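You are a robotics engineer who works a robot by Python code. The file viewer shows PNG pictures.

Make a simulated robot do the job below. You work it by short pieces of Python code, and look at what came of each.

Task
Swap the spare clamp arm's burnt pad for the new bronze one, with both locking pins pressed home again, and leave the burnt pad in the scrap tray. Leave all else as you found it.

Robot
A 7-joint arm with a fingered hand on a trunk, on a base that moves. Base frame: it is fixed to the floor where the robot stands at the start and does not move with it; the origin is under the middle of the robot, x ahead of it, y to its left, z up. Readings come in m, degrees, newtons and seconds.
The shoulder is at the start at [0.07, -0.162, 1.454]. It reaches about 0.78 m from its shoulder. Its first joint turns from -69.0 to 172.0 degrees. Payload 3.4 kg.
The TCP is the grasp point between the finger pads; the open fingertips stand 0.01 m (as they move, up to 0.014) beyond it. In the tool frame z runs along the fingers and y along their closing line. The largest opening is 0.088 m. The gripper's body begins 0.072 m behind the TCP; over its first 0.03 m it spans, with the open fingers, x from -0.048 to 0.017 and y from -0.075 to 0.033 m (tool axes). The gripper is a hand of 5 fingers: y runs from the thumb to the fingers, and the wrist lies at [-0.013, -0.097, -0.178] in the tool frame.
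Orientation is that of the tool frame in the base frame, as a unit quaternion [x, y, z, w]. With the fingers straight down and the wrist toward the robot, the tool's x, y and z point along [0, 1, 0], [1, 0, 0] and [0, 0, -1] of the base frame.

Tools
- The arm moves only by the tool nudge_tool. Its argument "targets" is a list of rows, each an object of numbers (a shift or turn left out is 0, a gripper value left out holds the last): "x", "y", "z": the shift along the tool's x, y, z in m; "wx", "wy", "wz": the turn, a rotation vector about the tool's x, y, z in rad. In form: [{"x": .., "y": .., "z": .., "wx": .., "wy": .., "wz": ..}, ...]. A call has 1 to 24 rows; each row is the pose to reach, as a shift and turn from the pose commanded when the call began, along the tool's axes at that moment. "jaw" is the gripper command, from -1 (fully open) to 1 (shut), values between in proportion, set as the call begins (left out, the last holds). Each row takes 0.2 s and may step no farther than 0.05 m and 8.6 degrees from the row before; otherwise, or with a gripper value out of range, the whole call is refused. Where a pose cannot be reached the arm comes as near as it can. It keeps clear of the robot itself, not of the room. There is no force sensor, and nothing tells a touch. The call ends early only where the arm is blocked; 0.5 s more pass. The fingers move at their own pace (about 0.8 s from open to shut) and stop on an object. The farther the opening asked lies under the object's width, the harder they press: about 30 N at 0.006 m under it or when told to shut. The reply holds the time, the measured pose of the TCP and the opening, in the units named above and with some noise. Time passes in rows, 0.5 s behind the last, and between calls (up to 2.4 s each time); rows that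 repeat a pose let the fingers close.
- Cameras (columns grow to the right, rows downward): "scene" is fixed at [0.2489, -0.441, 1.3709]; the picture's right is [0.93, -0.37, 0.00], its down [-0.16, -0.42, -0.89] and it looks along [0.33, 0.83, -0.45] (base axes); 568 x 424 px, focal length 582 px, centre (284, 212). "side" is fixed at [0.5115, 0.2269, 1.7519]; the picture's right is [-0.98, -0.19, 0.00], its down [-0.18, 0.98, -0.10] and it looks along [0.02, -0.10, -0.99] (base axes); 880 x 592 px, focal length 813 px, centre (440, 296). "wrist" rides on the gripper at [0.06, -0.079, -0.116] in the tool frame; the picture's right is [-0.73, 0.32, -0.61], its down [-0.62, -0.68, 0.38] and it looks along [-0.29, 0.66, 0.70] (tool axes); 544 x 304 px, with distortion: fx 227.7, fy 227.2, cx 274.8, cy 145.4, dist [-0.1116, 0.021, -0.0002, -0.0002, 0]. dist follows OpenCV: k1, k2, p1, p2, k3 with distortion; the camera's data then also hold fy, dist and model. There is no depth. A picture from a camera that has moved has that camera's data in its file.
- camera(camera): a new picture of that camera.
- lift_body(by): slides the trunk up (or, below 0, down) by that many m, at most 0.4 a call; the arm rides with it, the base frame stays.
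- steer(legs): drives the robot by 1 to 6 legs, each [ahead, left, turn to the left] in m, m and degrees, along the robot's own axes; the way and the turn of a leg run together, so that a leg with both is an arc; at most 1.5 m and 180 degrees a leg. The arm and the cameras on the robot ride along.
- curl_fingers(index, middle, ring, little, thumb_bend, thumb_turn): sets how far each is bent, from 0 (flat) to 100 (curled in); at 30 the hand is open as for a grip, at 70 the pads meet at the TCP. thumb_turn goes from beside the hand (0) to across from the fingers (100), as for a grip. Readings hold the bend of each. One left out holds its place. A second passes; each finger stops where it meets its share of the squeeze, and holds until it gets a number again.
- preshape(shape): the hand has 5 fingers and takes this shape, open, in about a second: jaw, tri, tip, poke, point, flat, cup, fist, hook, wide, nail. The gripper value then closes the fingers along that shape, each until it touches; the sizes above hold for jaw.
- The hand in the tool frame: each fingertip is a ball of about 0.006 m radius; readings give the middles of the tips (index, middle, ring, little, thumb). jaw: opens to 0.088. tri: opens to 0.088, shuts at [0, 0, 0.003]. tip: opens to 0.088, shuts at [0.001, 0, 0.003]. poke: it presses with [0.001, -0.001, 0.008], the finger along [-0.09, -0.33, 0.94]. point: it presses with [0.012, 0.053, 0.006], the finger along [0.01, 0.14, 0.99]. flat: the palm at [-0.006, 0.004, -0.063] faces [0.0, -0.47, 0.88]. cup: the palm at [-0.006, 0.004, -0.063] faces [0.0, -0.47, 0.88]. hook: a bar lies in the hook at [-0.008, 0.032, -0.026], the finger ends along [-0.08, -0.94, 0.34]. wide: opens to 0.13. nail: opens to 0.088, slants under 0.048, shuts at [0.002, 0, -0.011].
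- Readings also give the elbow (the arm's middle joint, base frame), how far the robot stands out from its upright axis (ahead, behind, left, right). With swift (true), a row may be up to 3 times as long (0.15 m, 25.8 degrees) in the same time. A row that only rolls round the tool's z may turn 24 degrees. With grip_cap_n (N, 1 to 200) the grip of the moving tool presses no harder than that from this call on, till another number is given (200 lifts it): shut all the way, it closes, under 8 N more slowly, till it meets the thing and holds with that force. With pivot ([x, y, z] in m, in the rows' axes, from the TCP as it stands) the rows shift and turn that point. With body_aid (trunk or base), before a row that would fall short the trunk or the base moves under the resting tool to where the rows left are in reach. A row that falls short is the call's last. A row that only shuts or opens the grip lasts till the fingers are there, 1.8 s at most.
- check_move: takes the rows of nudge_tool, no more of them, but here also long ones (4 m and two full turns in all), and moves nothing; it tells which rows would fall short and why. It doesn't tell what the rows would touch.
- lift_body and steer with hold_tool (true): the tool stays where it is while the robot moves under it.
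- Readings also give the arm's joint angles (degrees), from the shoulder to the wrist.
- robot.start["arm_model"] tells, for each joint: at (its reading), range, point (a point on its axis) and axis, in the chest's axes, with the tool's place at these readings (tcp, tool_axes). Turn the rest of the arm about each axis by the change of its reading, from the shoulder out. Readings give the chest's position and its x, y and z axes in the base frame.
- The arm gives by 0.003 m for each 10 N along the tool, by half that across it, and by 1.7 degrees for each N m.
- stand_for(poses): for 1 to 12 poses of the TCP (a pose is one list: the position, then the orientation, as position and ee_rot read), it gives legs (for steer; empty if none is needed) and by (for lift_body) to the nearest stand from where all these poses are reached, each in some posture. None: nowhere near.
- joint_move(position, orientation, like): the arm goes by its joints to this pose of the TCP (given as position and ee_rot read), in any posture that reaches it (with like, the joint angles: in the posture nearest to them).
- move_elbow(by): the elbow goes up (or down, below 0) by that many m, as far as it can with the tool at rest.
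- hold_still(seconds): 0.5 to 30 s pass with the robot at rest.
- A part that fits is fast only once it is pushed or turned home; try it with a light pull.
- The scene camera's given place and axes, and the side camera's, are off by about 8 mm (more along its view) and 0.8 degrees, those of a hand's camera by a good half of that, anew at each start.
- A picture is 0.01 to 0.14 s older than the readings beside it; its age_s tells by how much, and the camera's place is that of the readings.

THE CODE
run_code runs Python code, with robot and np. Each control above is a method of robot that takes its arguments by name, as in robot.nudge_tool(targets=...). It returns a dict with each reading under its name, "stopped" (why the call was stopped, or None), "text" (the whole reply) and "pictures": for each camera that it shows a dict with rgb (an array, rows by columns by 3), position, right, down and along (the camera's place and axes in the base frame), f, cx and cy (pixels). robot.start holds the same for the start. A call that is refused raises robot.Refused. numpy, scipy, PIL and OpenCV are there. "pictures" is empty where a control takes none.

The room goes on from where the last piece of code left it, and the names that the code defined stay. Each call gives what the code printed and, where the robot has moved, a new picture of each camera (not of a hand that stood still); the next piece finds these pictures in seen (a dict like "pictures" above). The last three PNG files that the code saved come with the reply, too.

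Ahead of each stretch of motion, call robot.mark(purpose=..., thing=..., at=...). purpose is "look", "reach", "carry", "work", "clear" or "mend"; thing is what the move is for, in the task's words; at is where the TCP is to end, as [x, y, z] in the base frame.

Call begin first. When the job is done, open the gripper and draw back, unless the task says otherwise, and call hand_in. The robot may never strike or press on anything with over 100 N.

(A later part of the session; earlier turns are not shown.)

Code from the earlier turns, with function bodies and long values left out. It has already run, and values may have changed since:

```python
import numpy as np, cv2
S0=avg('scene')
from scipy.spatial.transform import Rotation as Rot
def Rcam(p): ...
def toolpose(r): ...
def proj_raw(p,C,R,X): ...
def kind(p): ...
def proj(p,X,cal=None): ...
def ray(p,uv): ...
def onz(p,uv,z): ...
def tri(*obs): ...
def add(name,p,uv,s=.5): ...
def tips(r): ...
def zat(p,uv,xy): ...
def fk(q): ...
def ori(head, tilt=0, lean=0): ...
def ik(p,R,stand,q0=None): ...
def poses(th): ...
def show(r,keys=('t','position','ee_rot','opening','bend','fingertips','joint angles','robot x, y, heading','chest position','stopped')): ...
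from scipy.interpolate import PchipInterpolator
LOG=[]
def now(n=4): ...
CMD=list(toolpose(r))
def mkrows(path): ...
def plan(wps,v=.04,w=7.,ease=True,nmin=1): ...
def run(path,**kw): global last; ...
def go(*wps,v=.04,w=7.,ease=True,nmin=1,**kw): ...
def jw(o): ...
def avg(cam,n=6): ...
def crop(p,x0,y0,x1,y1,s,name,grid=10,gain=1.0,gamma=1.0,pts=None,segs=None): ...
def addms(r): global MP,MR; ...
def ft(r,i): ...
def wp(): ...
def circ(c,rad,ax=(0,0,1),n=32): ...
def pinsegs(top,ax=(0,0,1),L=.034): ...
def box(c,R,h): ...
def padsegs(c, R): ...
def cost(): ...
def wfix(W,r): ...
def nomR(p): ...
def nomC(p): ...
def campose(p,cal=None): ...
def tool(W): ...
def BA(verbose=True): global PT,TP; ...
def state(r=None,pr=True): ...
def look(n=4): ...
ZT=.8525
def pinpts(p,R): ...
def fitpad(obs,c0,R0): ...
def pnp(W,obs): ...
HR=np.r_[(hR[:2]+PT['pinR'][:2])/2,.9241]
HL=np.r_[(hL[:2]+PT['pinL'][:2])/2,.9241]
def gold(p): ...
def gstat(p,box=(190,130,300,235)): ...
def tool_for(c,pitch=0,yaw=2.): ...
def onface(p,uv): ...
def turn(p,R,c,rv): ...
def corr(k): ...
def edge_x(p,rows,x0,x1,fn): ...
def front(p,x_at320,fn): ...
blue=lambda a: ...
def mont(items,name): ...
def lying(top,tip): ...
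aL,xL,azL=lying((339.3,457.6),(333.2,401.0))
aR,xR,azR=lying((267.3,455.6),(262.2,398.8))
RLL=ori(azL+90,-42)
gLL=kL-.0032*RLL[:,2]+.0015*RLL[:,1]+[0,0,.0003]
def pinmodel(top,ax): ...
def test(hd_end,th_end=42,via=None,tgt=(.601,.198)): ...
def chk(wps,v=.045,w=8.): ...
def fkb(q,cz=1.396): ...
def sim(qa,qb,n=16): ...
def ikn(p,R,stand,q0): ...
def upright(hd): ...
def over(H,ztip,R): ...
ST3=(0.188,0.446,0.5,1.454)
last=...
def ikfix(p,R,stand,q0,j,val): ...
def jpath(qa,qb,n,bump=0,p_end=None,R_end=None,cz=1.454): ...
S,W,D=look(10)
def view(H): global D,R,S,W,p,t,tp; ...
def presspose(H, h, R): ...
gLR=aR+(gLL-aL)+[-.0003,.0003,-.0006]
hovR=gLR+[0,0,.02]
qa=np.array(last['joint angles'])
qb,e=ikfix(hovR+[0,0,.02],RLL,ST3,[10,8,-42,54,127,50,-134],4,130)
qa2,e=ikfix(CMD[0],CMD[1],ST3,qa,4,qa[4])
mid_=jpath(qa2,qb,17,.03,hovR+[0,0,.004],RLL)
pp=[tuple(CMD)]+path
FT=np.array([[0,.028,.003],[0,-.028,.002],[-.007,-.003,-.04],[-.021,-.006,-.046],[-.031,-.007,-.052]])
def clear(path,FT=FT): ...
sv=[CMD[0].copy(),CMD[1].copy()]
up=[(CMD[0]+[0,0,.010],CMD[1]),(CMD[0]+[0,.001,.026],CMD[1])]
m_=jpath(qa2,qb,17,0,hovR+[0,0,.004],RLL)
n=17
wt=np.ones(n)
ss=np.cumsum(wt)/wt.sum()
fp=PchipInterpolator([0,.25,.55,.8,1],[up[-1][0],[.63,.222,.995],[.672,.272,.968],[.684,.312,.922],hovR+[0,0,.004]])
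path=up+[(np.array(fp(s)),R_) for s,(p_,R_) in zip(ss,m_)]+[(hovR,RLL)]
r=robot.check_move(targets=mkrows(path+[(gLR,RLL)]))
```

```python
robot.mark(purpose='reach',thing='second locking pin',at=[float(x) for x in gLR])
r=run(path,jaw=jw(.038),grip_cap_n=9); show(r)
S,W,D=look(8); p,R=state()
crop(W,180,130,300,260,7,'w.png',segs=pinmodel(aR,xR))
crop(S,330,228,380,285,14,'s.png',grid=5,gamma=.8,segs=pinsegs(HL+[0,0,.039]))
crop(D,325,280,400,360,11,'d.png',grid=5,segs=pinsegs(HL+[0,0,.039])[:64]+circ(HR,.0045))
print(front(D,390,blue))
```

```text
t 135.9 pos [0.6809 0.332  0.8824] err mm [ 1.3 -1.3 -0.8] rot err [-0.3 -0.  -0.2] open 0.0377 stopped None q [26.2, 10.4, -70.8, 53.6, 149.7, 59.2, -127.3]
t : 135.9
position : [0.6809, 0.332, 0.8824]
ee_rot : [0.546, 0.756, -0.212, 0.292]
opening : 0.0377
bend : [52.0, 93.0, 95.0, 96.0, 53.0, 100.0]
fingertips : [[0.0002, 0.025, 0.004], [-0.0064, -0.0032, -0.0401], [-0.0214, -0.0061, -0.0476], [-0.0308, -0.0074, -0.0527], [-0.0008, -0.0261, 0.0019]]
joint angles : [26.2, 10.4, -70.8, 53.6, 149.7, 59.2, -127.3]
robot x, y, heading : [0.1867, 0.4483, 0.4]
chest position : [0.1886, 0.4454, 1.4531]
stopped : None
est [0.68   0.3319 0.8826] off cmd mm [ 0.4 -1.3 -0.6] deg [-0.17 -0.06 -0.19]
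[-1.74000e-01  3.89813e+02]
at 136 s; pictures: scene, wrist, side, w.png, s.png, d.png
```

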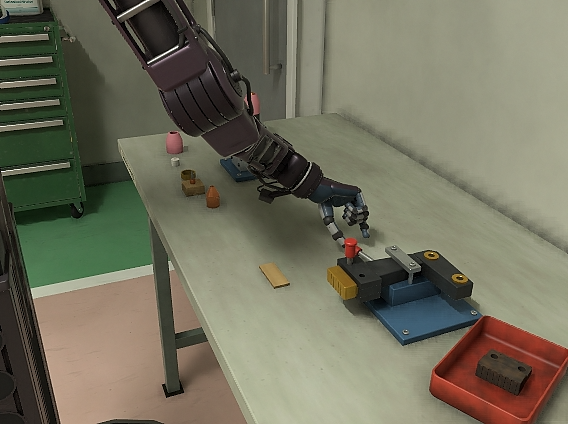

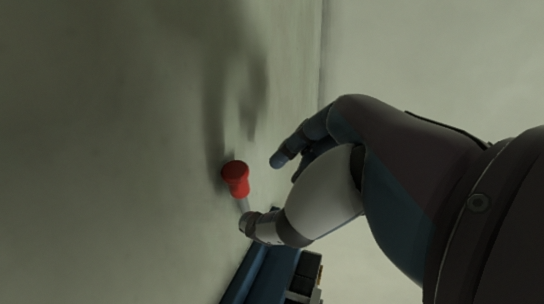

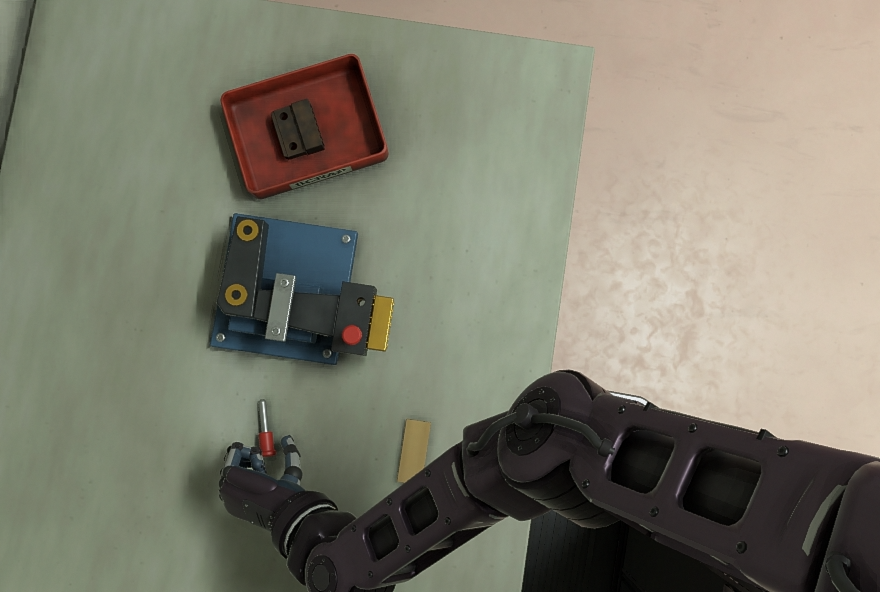

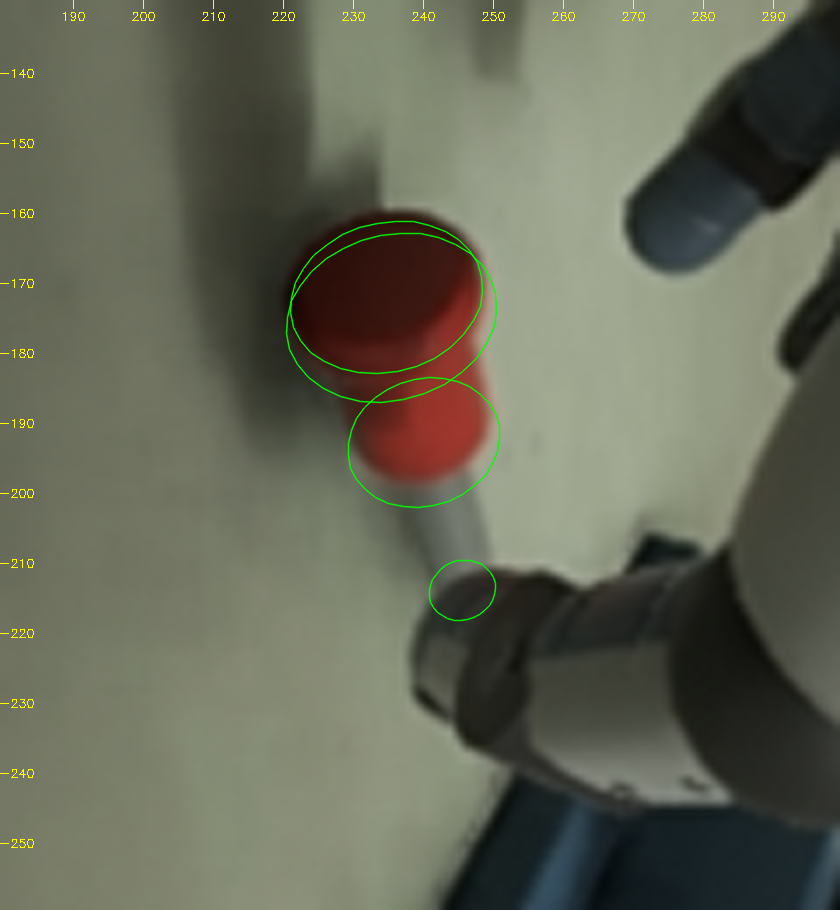

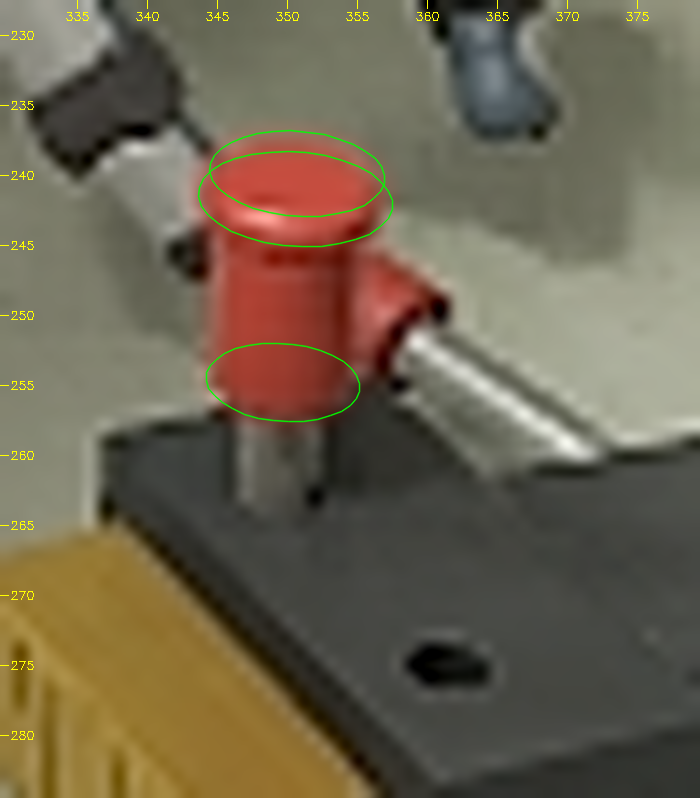

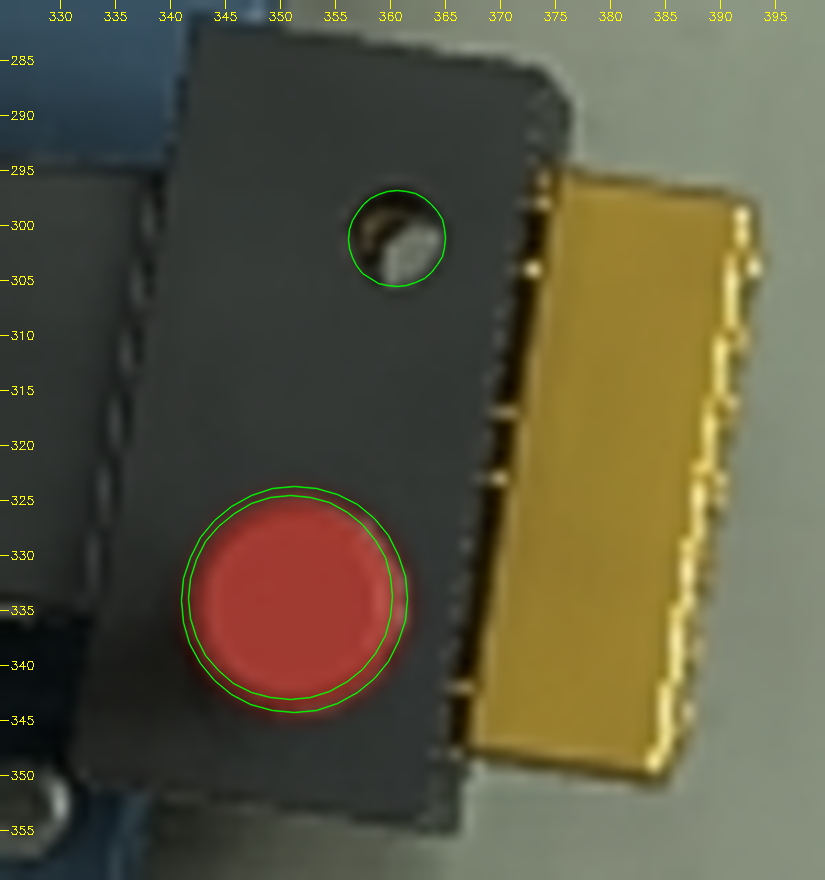

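```python
g=gLR+[0,.0008,.0002]
r=go((g,RLL),v=.007)
p,R=state(); print(tips(r)[[0,4]])
r=run([(g,RLL)],jaw=jw(.007),grip_cap_n=9)
p,R=state(); print(tips(r)[[0,4]]); print(r['fingertips'],r['bend'])
S,W,D=look(3)
crop(W,210,130,330,260,7,'w.png',segs=pinmodel(aR,xR))
```

```text
t 137.1 pos [0.6782 0.3335 0.8608] err mm [-1.4 -0.6 -2.6] rot err [-0.3 -0.  -0.2] open 0.0377 stopped None q [26.5, 6.5, -71.4, 43.9, 146.7, 54.7, -122.6]
est [0.6783 0.3328 0.862 ] off cmd mm [-1.3 -1.3 -1.5] deg [-0.19 -0.02 -0.2 ]
[[0.70273081 0.33892698 0.85766518]
 [0.6540038  0.32353372 0.8599772 ]]
t 138.2 pos [0.6783 0.3333 0.8609] err mm [-1.3 -0.8 -2.5] rot err [-0.3 -0.  -0.2] open 0.0122 stopped None q [26.5, 6.6, -71.4, 44.0, 146.8, 54.7, -122.6]
est [0.6784 0.3326 0.862 ] off cmd mm [-1.2 -1.4 -1.4] deg [-0.16 -0.02 -0.19]
[[0.6873644  0.33421783 0.85767755]
 [0.66618701 0.32883571 0.85969767]]
[[0.0007, 0.0089, 0.0037], [-0.0068, -0.0025, -0.0406], [-0.0213, -0.0062, -0.0475], [-0.031, -0.0069, -0.053], [0.0005, -0.0129, 0.0012]] [67.0, 94.0, 96.0, 97.0, 63.0, 100.0]
at 138 s; pictures: scene, wrist, side, w.png
```

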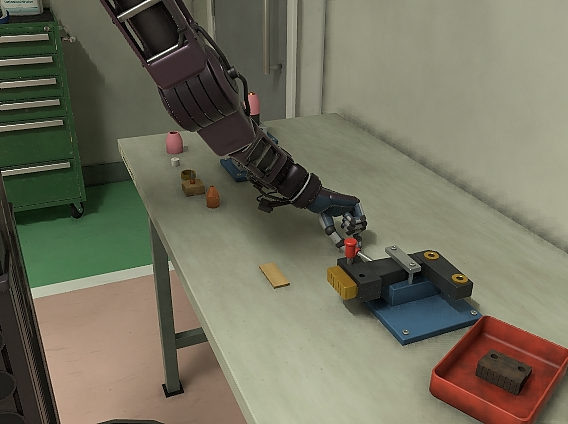

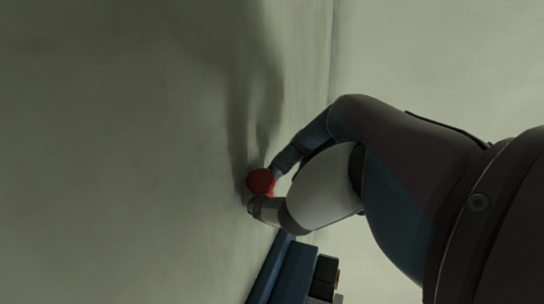

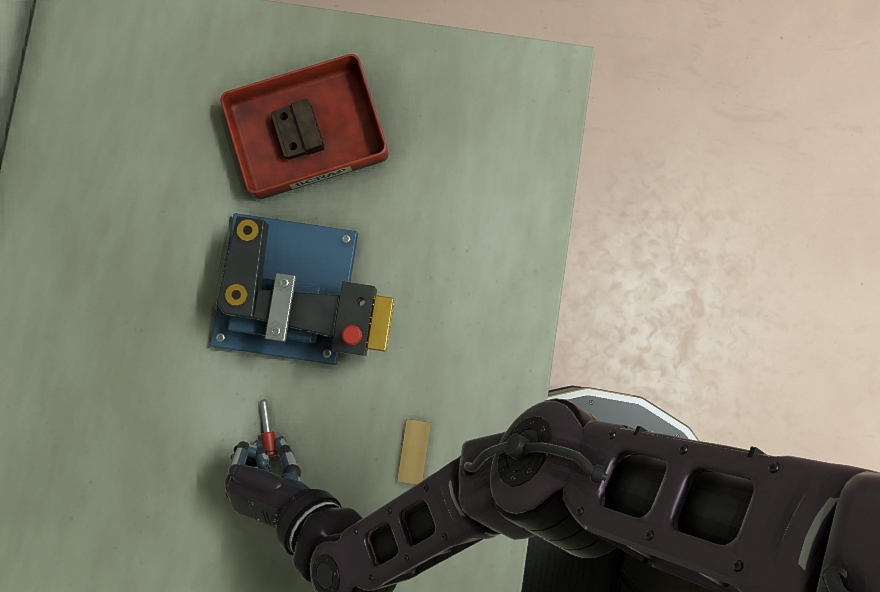

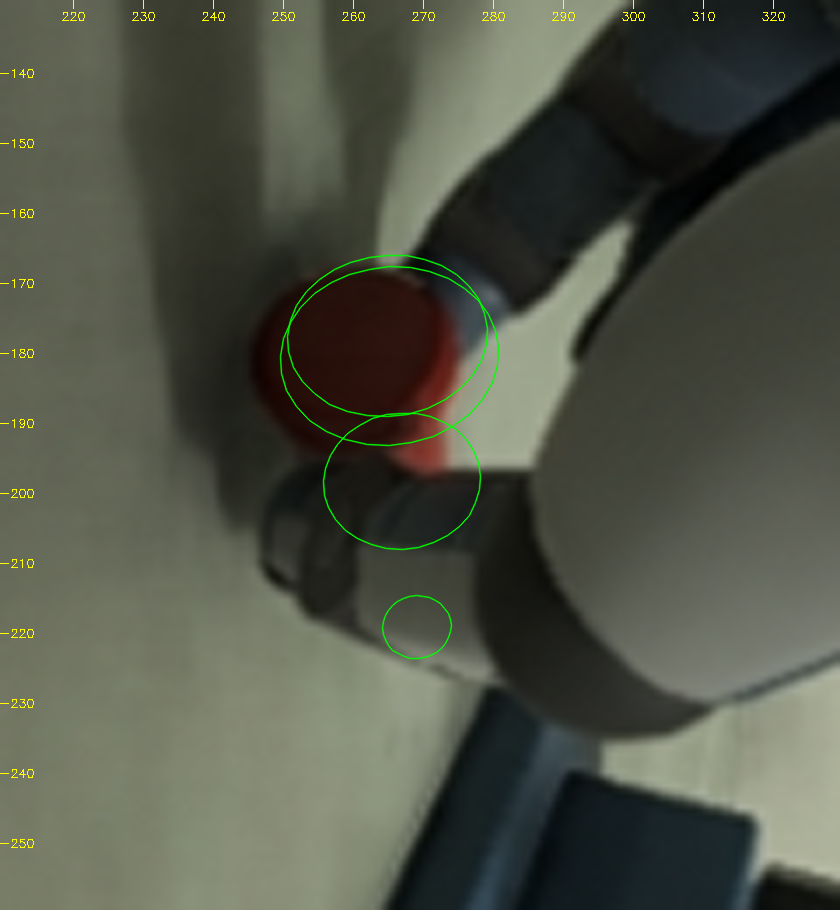

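```python
robot.mark(purpose='carry',thing='second locking pin',at=[0.602,0.162,0.992])
r=go((g+[0,0,.012],RLL),(np.array([.668,.322,.965]),RLL),v=.018)
S,W,D=look(8); p,R=state()
topT=np.array([.0105,-.002,-.006]); axT=np.array([-.68,.02,.733])
t,tp=pinpts(p,R)
u=proj(D,(t+tp)/2)[0].astype(int); crop(D,u[0]-35,u[1]-42,u[0]+35,u[1]+38,11,'d.png',grid=5)
u=proj(S,(t+tp)/2)[0].astype(int); crop(S,u[0]-23,u[1]-19,u[0]+22,u[1]+19,20,'s.png',grid=5)
crop(W,235,150,295,235,11,'w.png',grid=5,gamma=.7)
```

```text
t 140.2 pos [0.6668 0.3212 0.9644] err mm [-1.2 -0.8 -0.6] rot err [-0.1 -0.1 -0.2] open 0.0106 stopped None q [17.8, 18.9, -55.9, 84.8, 150.9, 71.2, -148.4]
est [0.6667 0.3214 0.9653] off cmd mm [-1.3 -0.6  0.3] deg [-0.09 -0.04 -0.15]
at 140 s; pictures: scene, wrist, side, d.png, s.png, w.png
```

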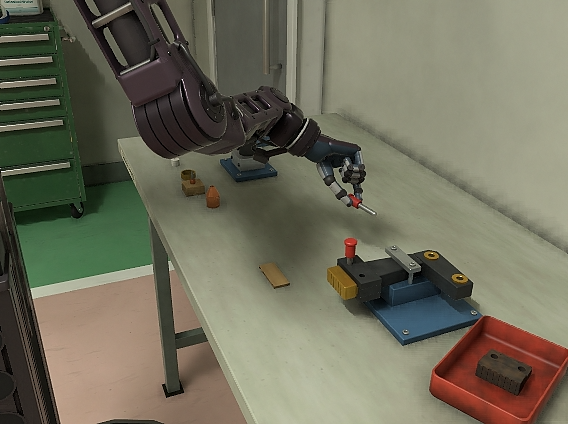

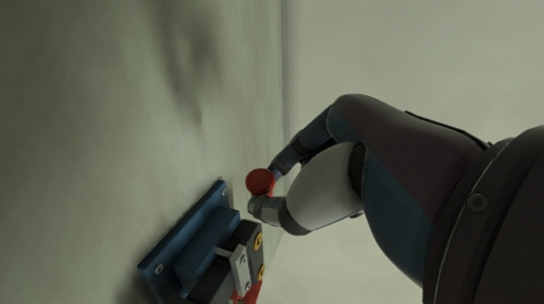

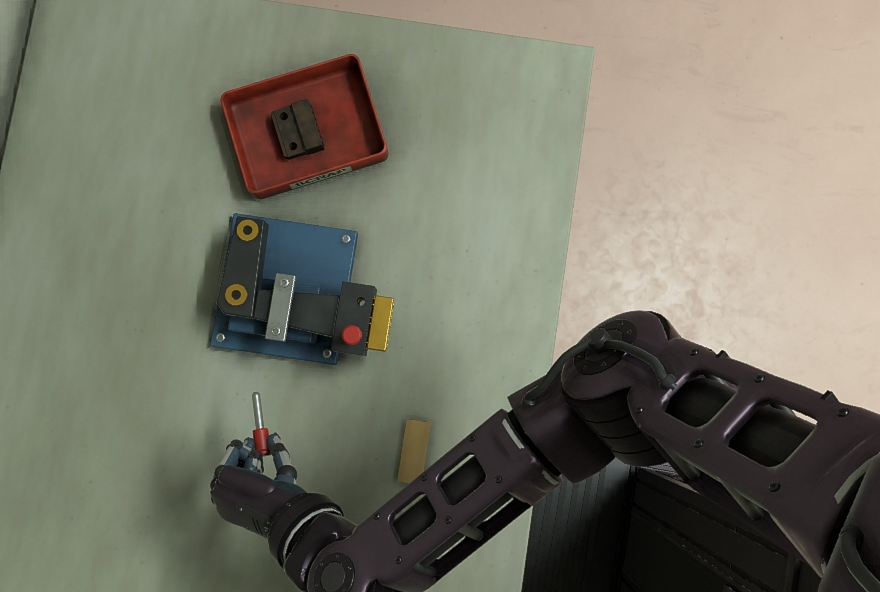

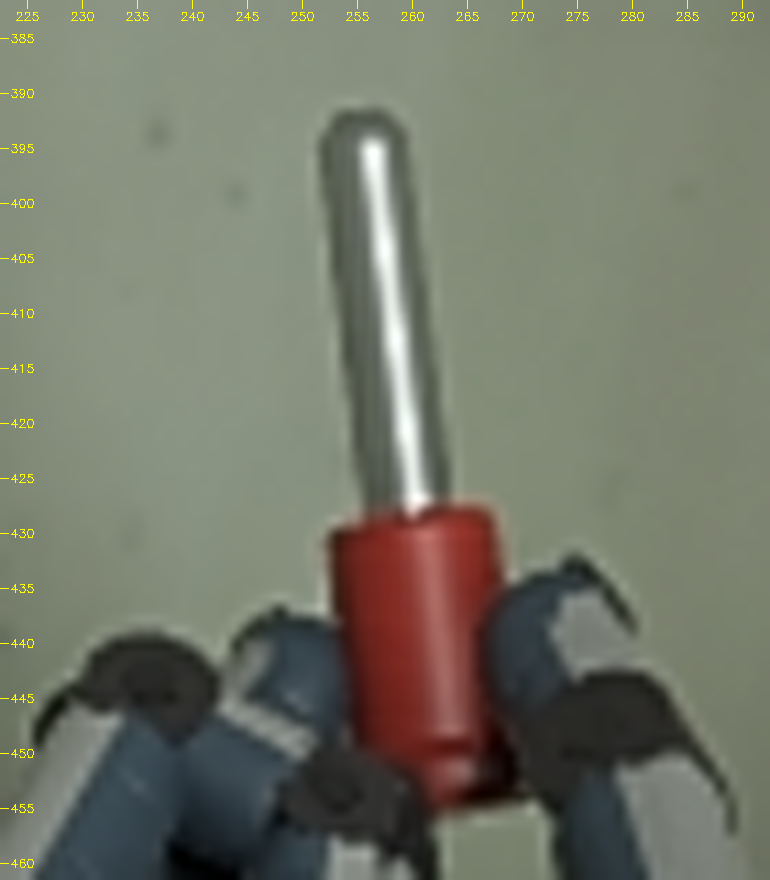

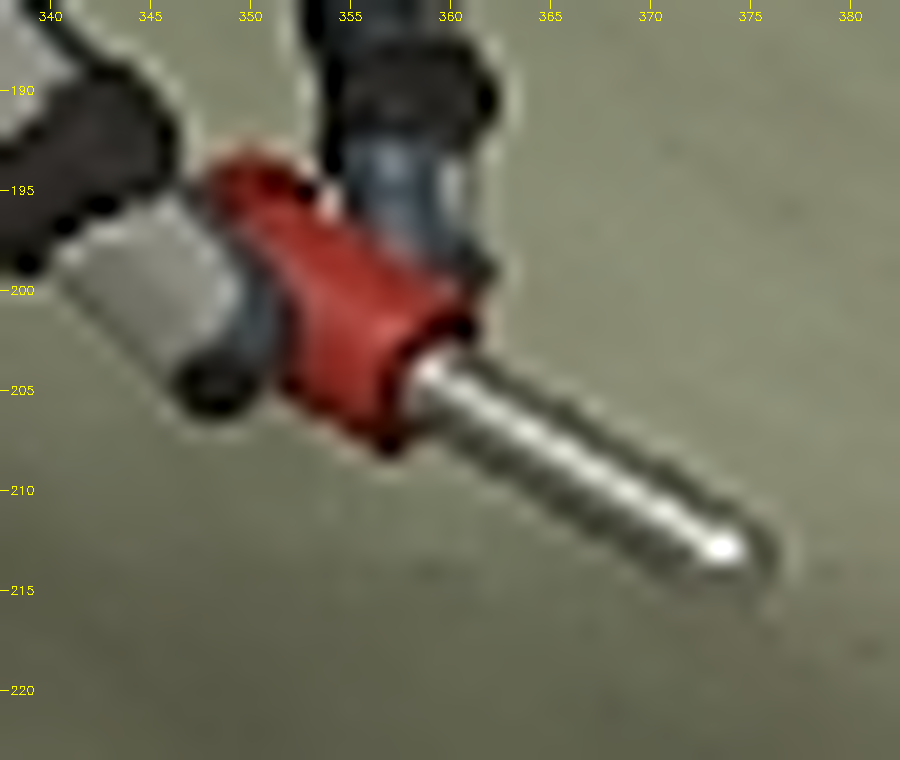

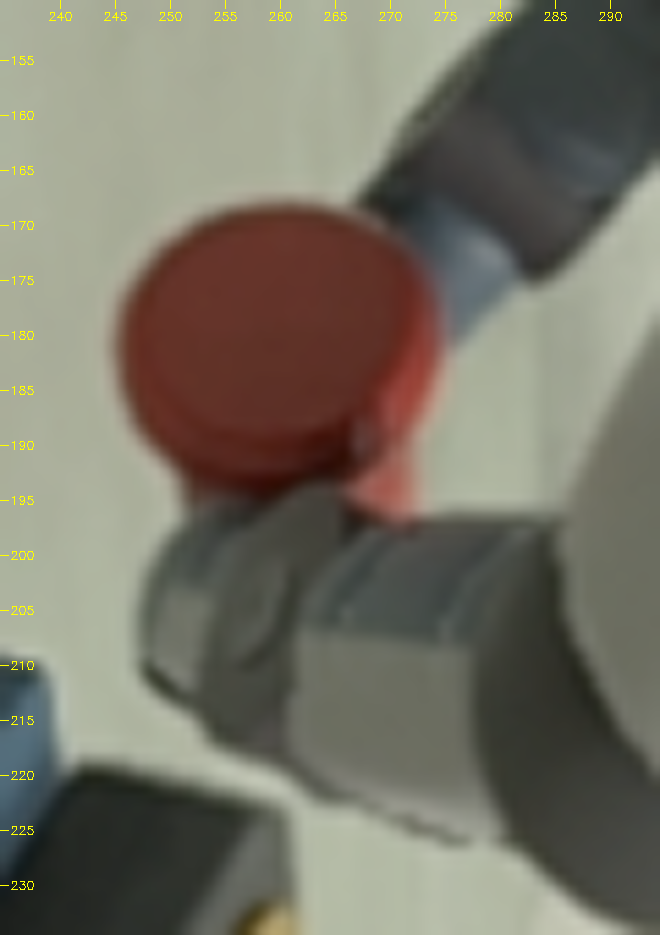

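```python
tp=tri((D,(255.2,391.5)),(S,(374.7,213.7))); kb=tri((D,(259.8,428.5)),(S,(358.7,204.1)))
print(tp,kb,np.linalg.norm(tp-kb)); print(proj(D,tp),proj(S,tp),proj(D,kb),proj(S,kb))
ax=(tp-kb)/np.linalg.norm(tp-kb); top=kb-.025*ax
print('ax',ax,'wrist proj',proj(W,top),proj(W,tp))
t_,a_=R.T@(top-p),R.T@ax; print(t_,a_)
# top: put it on the wrist ray at the same range as for the first pin
C,d=ray(W,(258.7,177.7)); rngL=np.linalg.norm(np.array([0.01148829,0.0004994,-0.00633588])-R.T@(C-p))
topT=R.T@(C+d*rngL-p); axT=a_+np.array([.008,-.006,.007]); axT/=np.linalg.norm(axT); print(topT,axT)
RU=upright(-8); print(RU)
pe=over(HR,.940,RU); qa=np.array(last['joint angles'])
qb,e=ikfix(pe,RU,ST3,[0,55,-38,75,135,-18,-35],4,135); print(qb.round(),e)
n=19; m_=jpath(qa,qb,n,0,pe,RU)
wt=np.ones(n); wt[0]=.45; wt[1]=.85; wt[-1]=.35; wt[-2]=.75; ss=np.cumsum(wt)/wt.sum()
t0=CMD[0]+CMD[1]@(topT+.061*axT)
fp=PchipInterpolator([0,.35,.68,.88,1],[t0,[.682,.222,.964],[.652,.177,.958],[.615,.165,.948],[HR[0],HR[1],.940]])
path=[(np.array(fp(s))-R_@(topT+.061*axT),R_) for s,(p_,R_) in zip(ss,m_)]
PIN=np.array([topT+k*axT for k in (0,.02,.04,.061)]+[[0,.011,.003],[0,-.013,.002],[0,-.03,-.03],[-.007,-.003,-.04],[-.031,-.007,-.052]])
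clear(path,PIN)
r=robot.check_move(targets=mkrows(path+[(over(HR,.92,RU),RU),(over(HR,.895,RU),RU)])); print(r['text'][:300])
```

```text
[0.68070263 0.27306245 0.95736664] [0.66860225 0.30633582 0.96120877] 0.0356131721774835
[[255.6680157 391.8417451]] [[375.05187838 213.66333434]] [[259.86548991 428.54657807]] [[358.74725263 204.09588441]]
ax [ 0.33977249 -0.93429947 -0.10788493] wrist proj [[260.20194181 181.59517511]] [[266.15490442 222.43166843]]
[ 0.00827156 -0.00367308 -0.00564503] [-0.6650816   0.02897286  0.74620844]
[ 0.01017327 -0.00181691 -0.00527575] [-0.65721077  0.02297737  0.75335652]
[[ 0.11996682  0.98998151  0.07446184]
 [ 0.74409809 -0.13931491  0.65338304]
 [ 0.65721077 -0.02297737 -0.75335652]]
[  1.  59. -38.  81. 135. -17. -33.] 2.1648695472238523e-16
0 [0.668 0.318 0.968] cap 0.092 clamp 0.046 table 0.098
1 [0.668 0.309 0.973] cap 0.088 clamp 0.040 table 0.100
2 [0.668 0.299 0.978] cap 0.082 clamp 0.035 table 0.102
3 [0.668 0.289 0.983] cap 0.078 clamp 0.030 table 0.103
4 [0.667 0.278 0.988] cap 0.074 clamp 0.027 table 0.105
5 [0.667 0.268 0.992] cap 0.070 clamp 0.026 table 0.105
6 [0.666 0.257 0.995] cap 0.065 clamp 0.026 table 0.105
7 [0.663 0.245 0.998] cap 0.057 clamp 0.026 table 0.105
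8 [0.659 0.233 1.   ] cap 0.049 clamp 0.025 table 0.104
9 [0.653 0.221 1.001] cap 0.041 clamp 0.024 table 0.103
10 [0.647 0.209 1.002] cap 0.035 clamp 0.022 table 0.102
11 [0.64  0.199 1.003] cap 0.032 clamp 0.021 table 0.100
12 [0.634 0.19  1.003] cap 0.031 clamp 0.019 table 0.099
13 [0.625 0.181 1.002] cap 0.025 clamp 0.017 table 0.096
14 [0.615 0.173 1.   ] cap 0.021 clamp 0.013 table 0.093
15 [0.608 0.168 0.998] cap 0.019 clamp 0.010 table 0.090
16 [0.605 0.164 0.995] cap 0.019 clamp 0.006 table 0.086
17 [0.603 0.162 0.992] cap 0.020 clamp 0.003 table 0.083
18 [0.603 0.161 0.99 ] cap 0.020 clamp 0.002 table 0.081
every row is in reach
fingertips at the last pose, as now bent (base frame): [[0.611, 0.161, 0.943], [0.596, 0.123, 0.977], [0.592, 0.11, 0.972], [0.589, 0.099, 0.969], [0.589, 0.163, 0.944]]
at 140 s; pictures: scene, wrist, side
```

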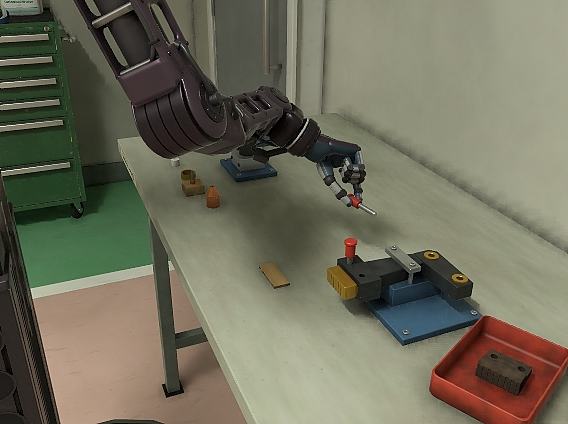

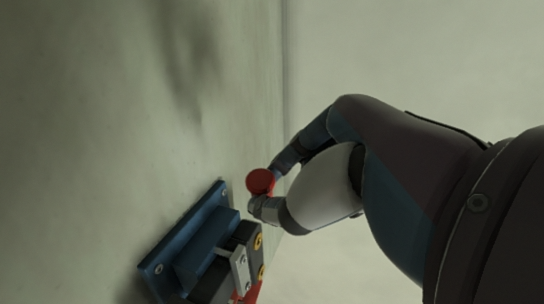

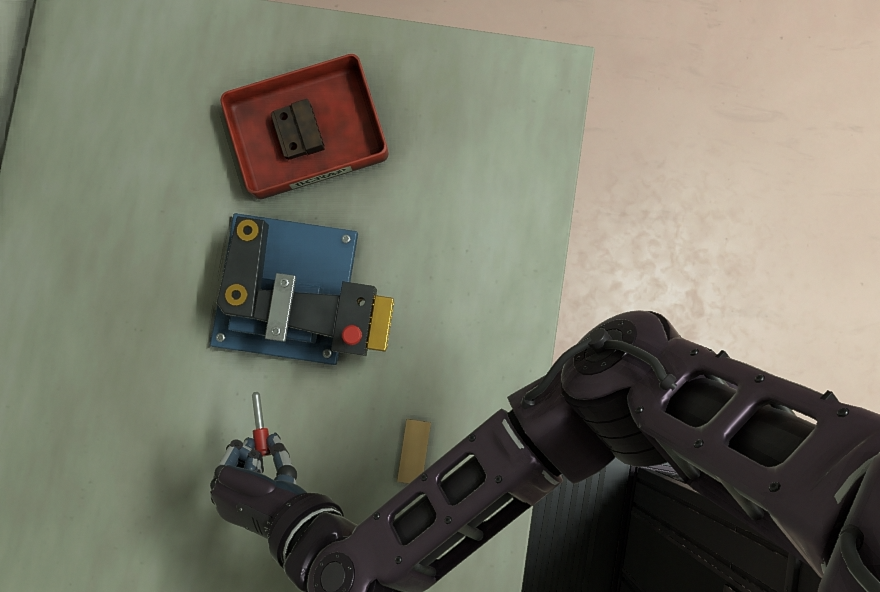

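```python
path2=path[:-1]+[(over(HR,.939,RU),RU),(over(HR,.9355,RU),RU),(over(HR,.934,RU),RU)]
robot.mark(purpose='carry',thing='second locking pin',at=[float(x) for x in path2[-1][0]])
r=run(path2)
view(HR)
crop(W,225,160,300,255,10,'w.png',grid=5,gamma=.7,segs=circ(HR,.0045)+circ(p+R@(topT+.058*axT),.004))
```

```text
t 144.8 pos [0.601  0.1596 0.9809] err mm [-1.9 -1.1 -3.4] rot err [-0.4  0.2 -0.1] open 0.0112 stopped None q [4.3, 60.4, -43.9, 79.9, 145.3, -15.0, -41.1]
est [0.601  0.16   0.9817] off cmd mm [-1.9 -0.7 -2.5] deg [-0.35  0.23 -0.05]
top [-1.8 -0.6 68.3] tip [-2.1 -1.   6.3] hole in wrist [[263.96471556 220.88372718]] chest [0.1884, 0.443, 1.4547]
at 145 s; pictures: scene, wrist, side, s.png, d.png, w.png
```

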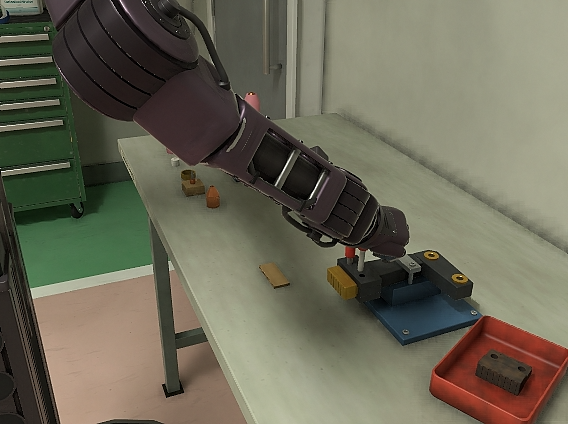

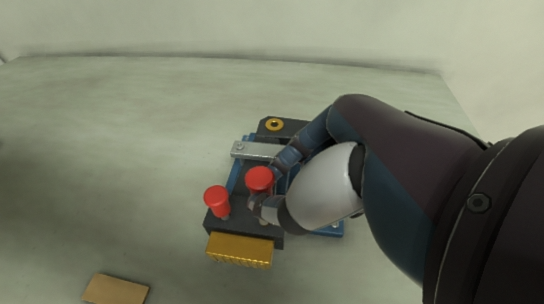

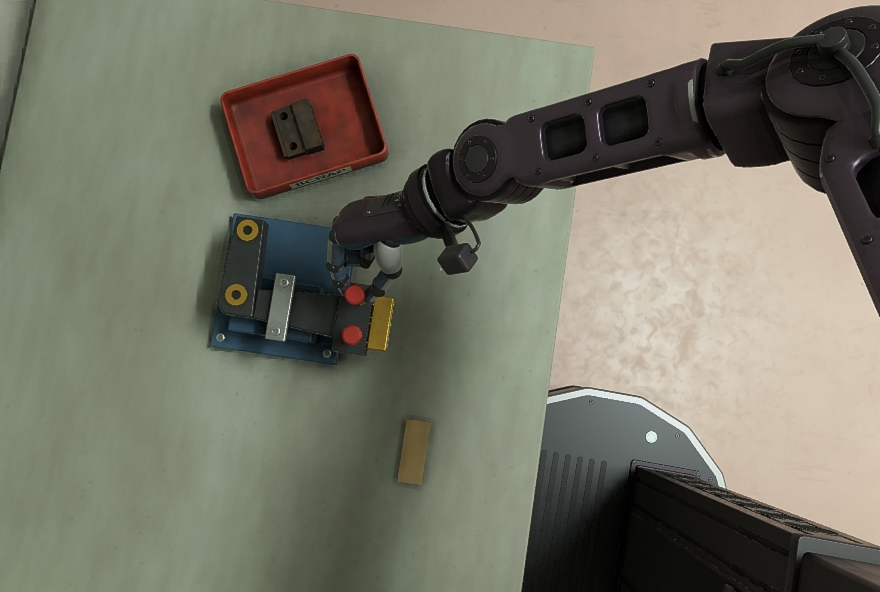

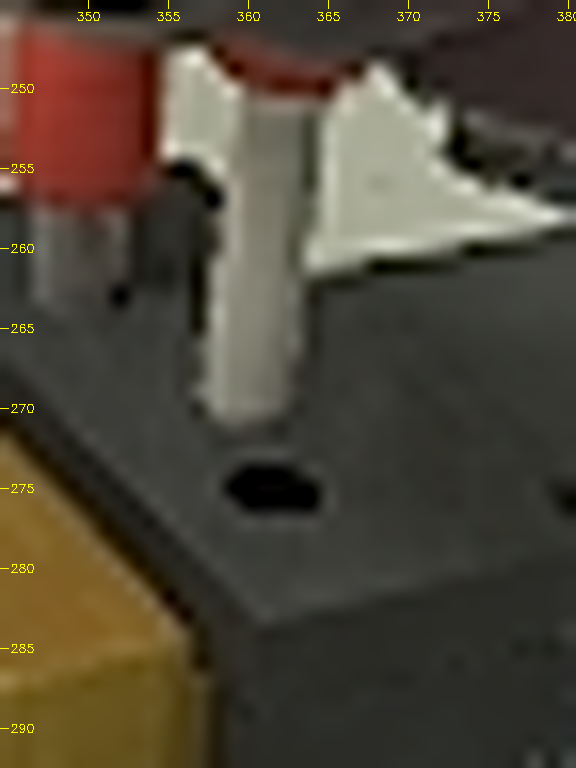

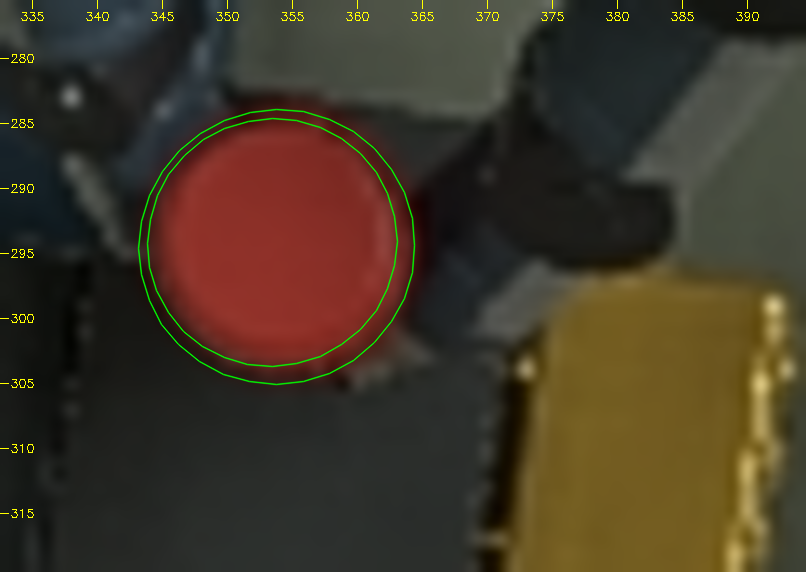

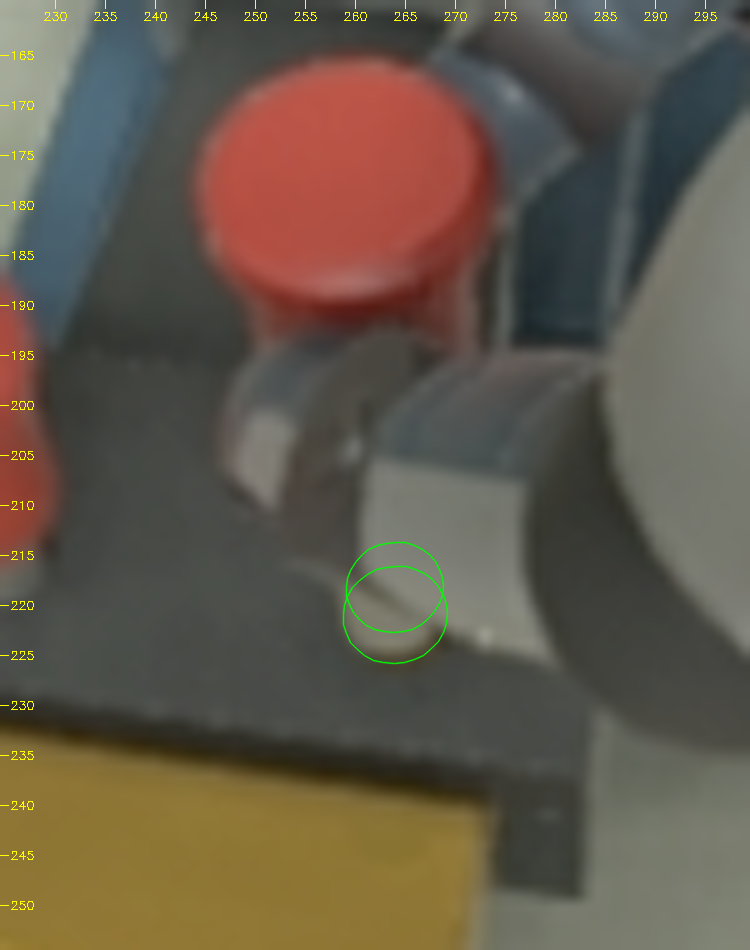

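```python
crop(W,195,200,295,255,11,'w.png',grid=5,gamma=.6,pts=[PT['hFL'],PT['hFR'],HL,HR])
e58=tri((W,(263.4,220.0)),(S,(360.0,268.6))); top=tri((W,(258.7,176.3)),(D,(354.1,293.6)))
print('e58',(e58-HR)*1000,proj(W,e58),proj(S,e58)); print('top',(top-HR)*1000,proj(W,top),proj(D,top))
ax=e58-top; print(np.linalg.norm(ax)); ax/=np.linalg.norm(ax); print(ax)
print('scene hole',proj(S,HR),'shank at 35mm',proj(S,top+.031*ax))
def shank(S,ys,x0,x1):
    for y in ys: print(y,np.round(S['rgb'][y,x0:x1].astype(float).mean(1)).astype(int))
print(list(range(354,369))); shank(S,[252,254,256,264,266,268,269,270,271,275],354,369)
```

```text
e58 [-4.35648188 -1.34033943 12.6284387 ] [[263.6078368  219.56272961]] [[359.74292363 268.68837963]]
top [-0.59800575 -0.46603441 68.15010998] [[258.92733177 176.21477929]] [[354.15422275 293.75387525]]
0.05565560649783938
[-0.06753095 -0.0157092  -0.9975935 ]
scene hole [[361.44221726 275.1939138 ]] shank at 35mm [[361.85231318 253.29950825]]
[354, 355, 356, 357, 358, 359, 360, 361, 362, 363, 364, 365, 366, 367, 368]
252 [ 21 129 147 139 144 148  85  86  84  78  52 132 156 148 148]
254 [ 25 177 146 162 153 115  91  84  84  76  45 155 150 148 150]
256 [ 45  30  26   6  58 132 102  90  86  73  41 169 147 149 132]
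264 [ 38  44  41  12 144 113 109 104  87  70  27  35  41  36  35]
266 [ 38  44  35  62 123 109 104  95  77  79  24  35  36  36  37]
268 [ 41  45  35  50 119 102  97  86  74  37  31  37  36  38  38]
269 [ 42  47  39  84 119 103  95  81  71  43  33  37  34  40  40]
270 [ 43  45  43  28 107  98  99  84  63  29  34  37  40  39  40]
271 [47 43 45 39 48 67 55 43 27 35 35 36 41 39 36]
275 [48 46 43 45 48  0  0  1  2  0  1 42 36 35 32]
at 145 s; pictures: w.png
```

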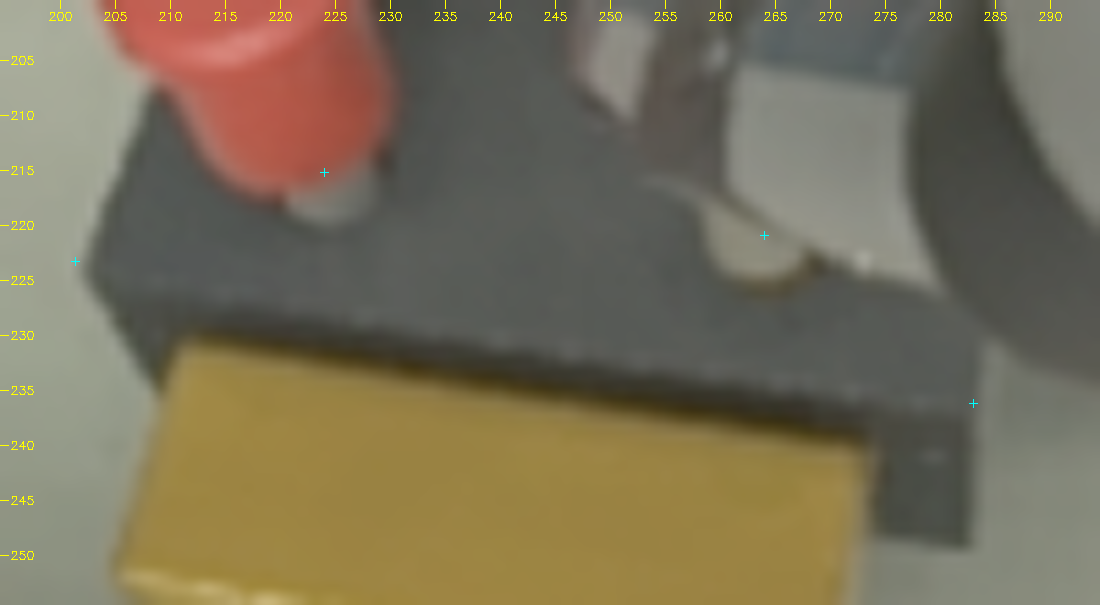

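```python
top=HR+[-.00085,-.0003,.0703]; e58=HR+[-.0032,-.0007,.0123]
ax=(e58-top)/np.linalg.norm(e58-top); topT=R.T@(top-p); axT=R.T@ax
rv=np.degrees(np.cross(ax,[0,0,-1.]))*.9
p1,R1=turn(CMD[0],CMD[1],e58-(p-CMD[0]),rv)
p1=p1+np.array([.0028,.0005,-.0065])
r=go((p1+[0,0,.003],R1),(p1,R1),v=.003)
view(HR)
crop(W,195,160,295,255,9,'w.png',grid=5,gamma=.6,pts=[PT['hFL'],PT['hFR'],HL,HR])
print(list(range(354,369))); shank(S,[258,264,266,268,270,271,272,273,274,275,276],354,369)
```

```text
t 145.9 pos [0.6028 0.1599 0.9776] err mm [-1.2 -1.  -0.2] rot err [-0.4  0.2 -0. ] open 0.0111 stopped None q [0.1, 56.7, -35.9, 77.7, 140.7, -18.1, -41.7]
est [0.6027 0.1598 0.9777] off cmd mm [-1.4 -1.1 -0.2] deg [-0.41  0.25  0.04]
top [ 0.4 -0.5 66.2] tip [ 0.1 -0.7  4.2] hole in wrist [[262.89188393 222.8004623 ]] chest [0.1884, 0.4431, 1.4542]
[354, 355, 356, 357, 358, 359, 360, 361, 362, 363, 364, 365, 366, 367, 368]
258 [ 26  29  27  32  27   6  88  85  79  80  73  48 102 157 145]
264 [ 40  42  41  39  39  14 103  95  82  82  79  77  26  34  36]
266 [ 41  44  41  39  40  24 100  98  90  84  76  79  23  33  36]
268 [ 44  44  43  40  40  24 114  96  88  81  68  61  27  31  32]
270 [ 43  45  47  41  39  23 108  90  90  75  62  65  26  32  34]
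271 [ 46  44  47  45  38  53 106  87  87  73  64  55  25  33  31]
272 [ 42  44  45  42  36  54 107  87  86  74  65  47  23  32  30]
273 [43 44 44 41 42 34 93 99 92 78 72 33 31 30 28]
274 [43 43 46 40 45 22  0 60 58 64 28 20 30 29 32]
275 [47 43 45 40 45  0  0  0 25  0  0 37 31 29 33]
276 [47 44 45 41 44 36  0  0  0  0  0 38 30 28 33]
at 146 s; pictures: scene, wrist, side, s.png, d.png, w.png
```

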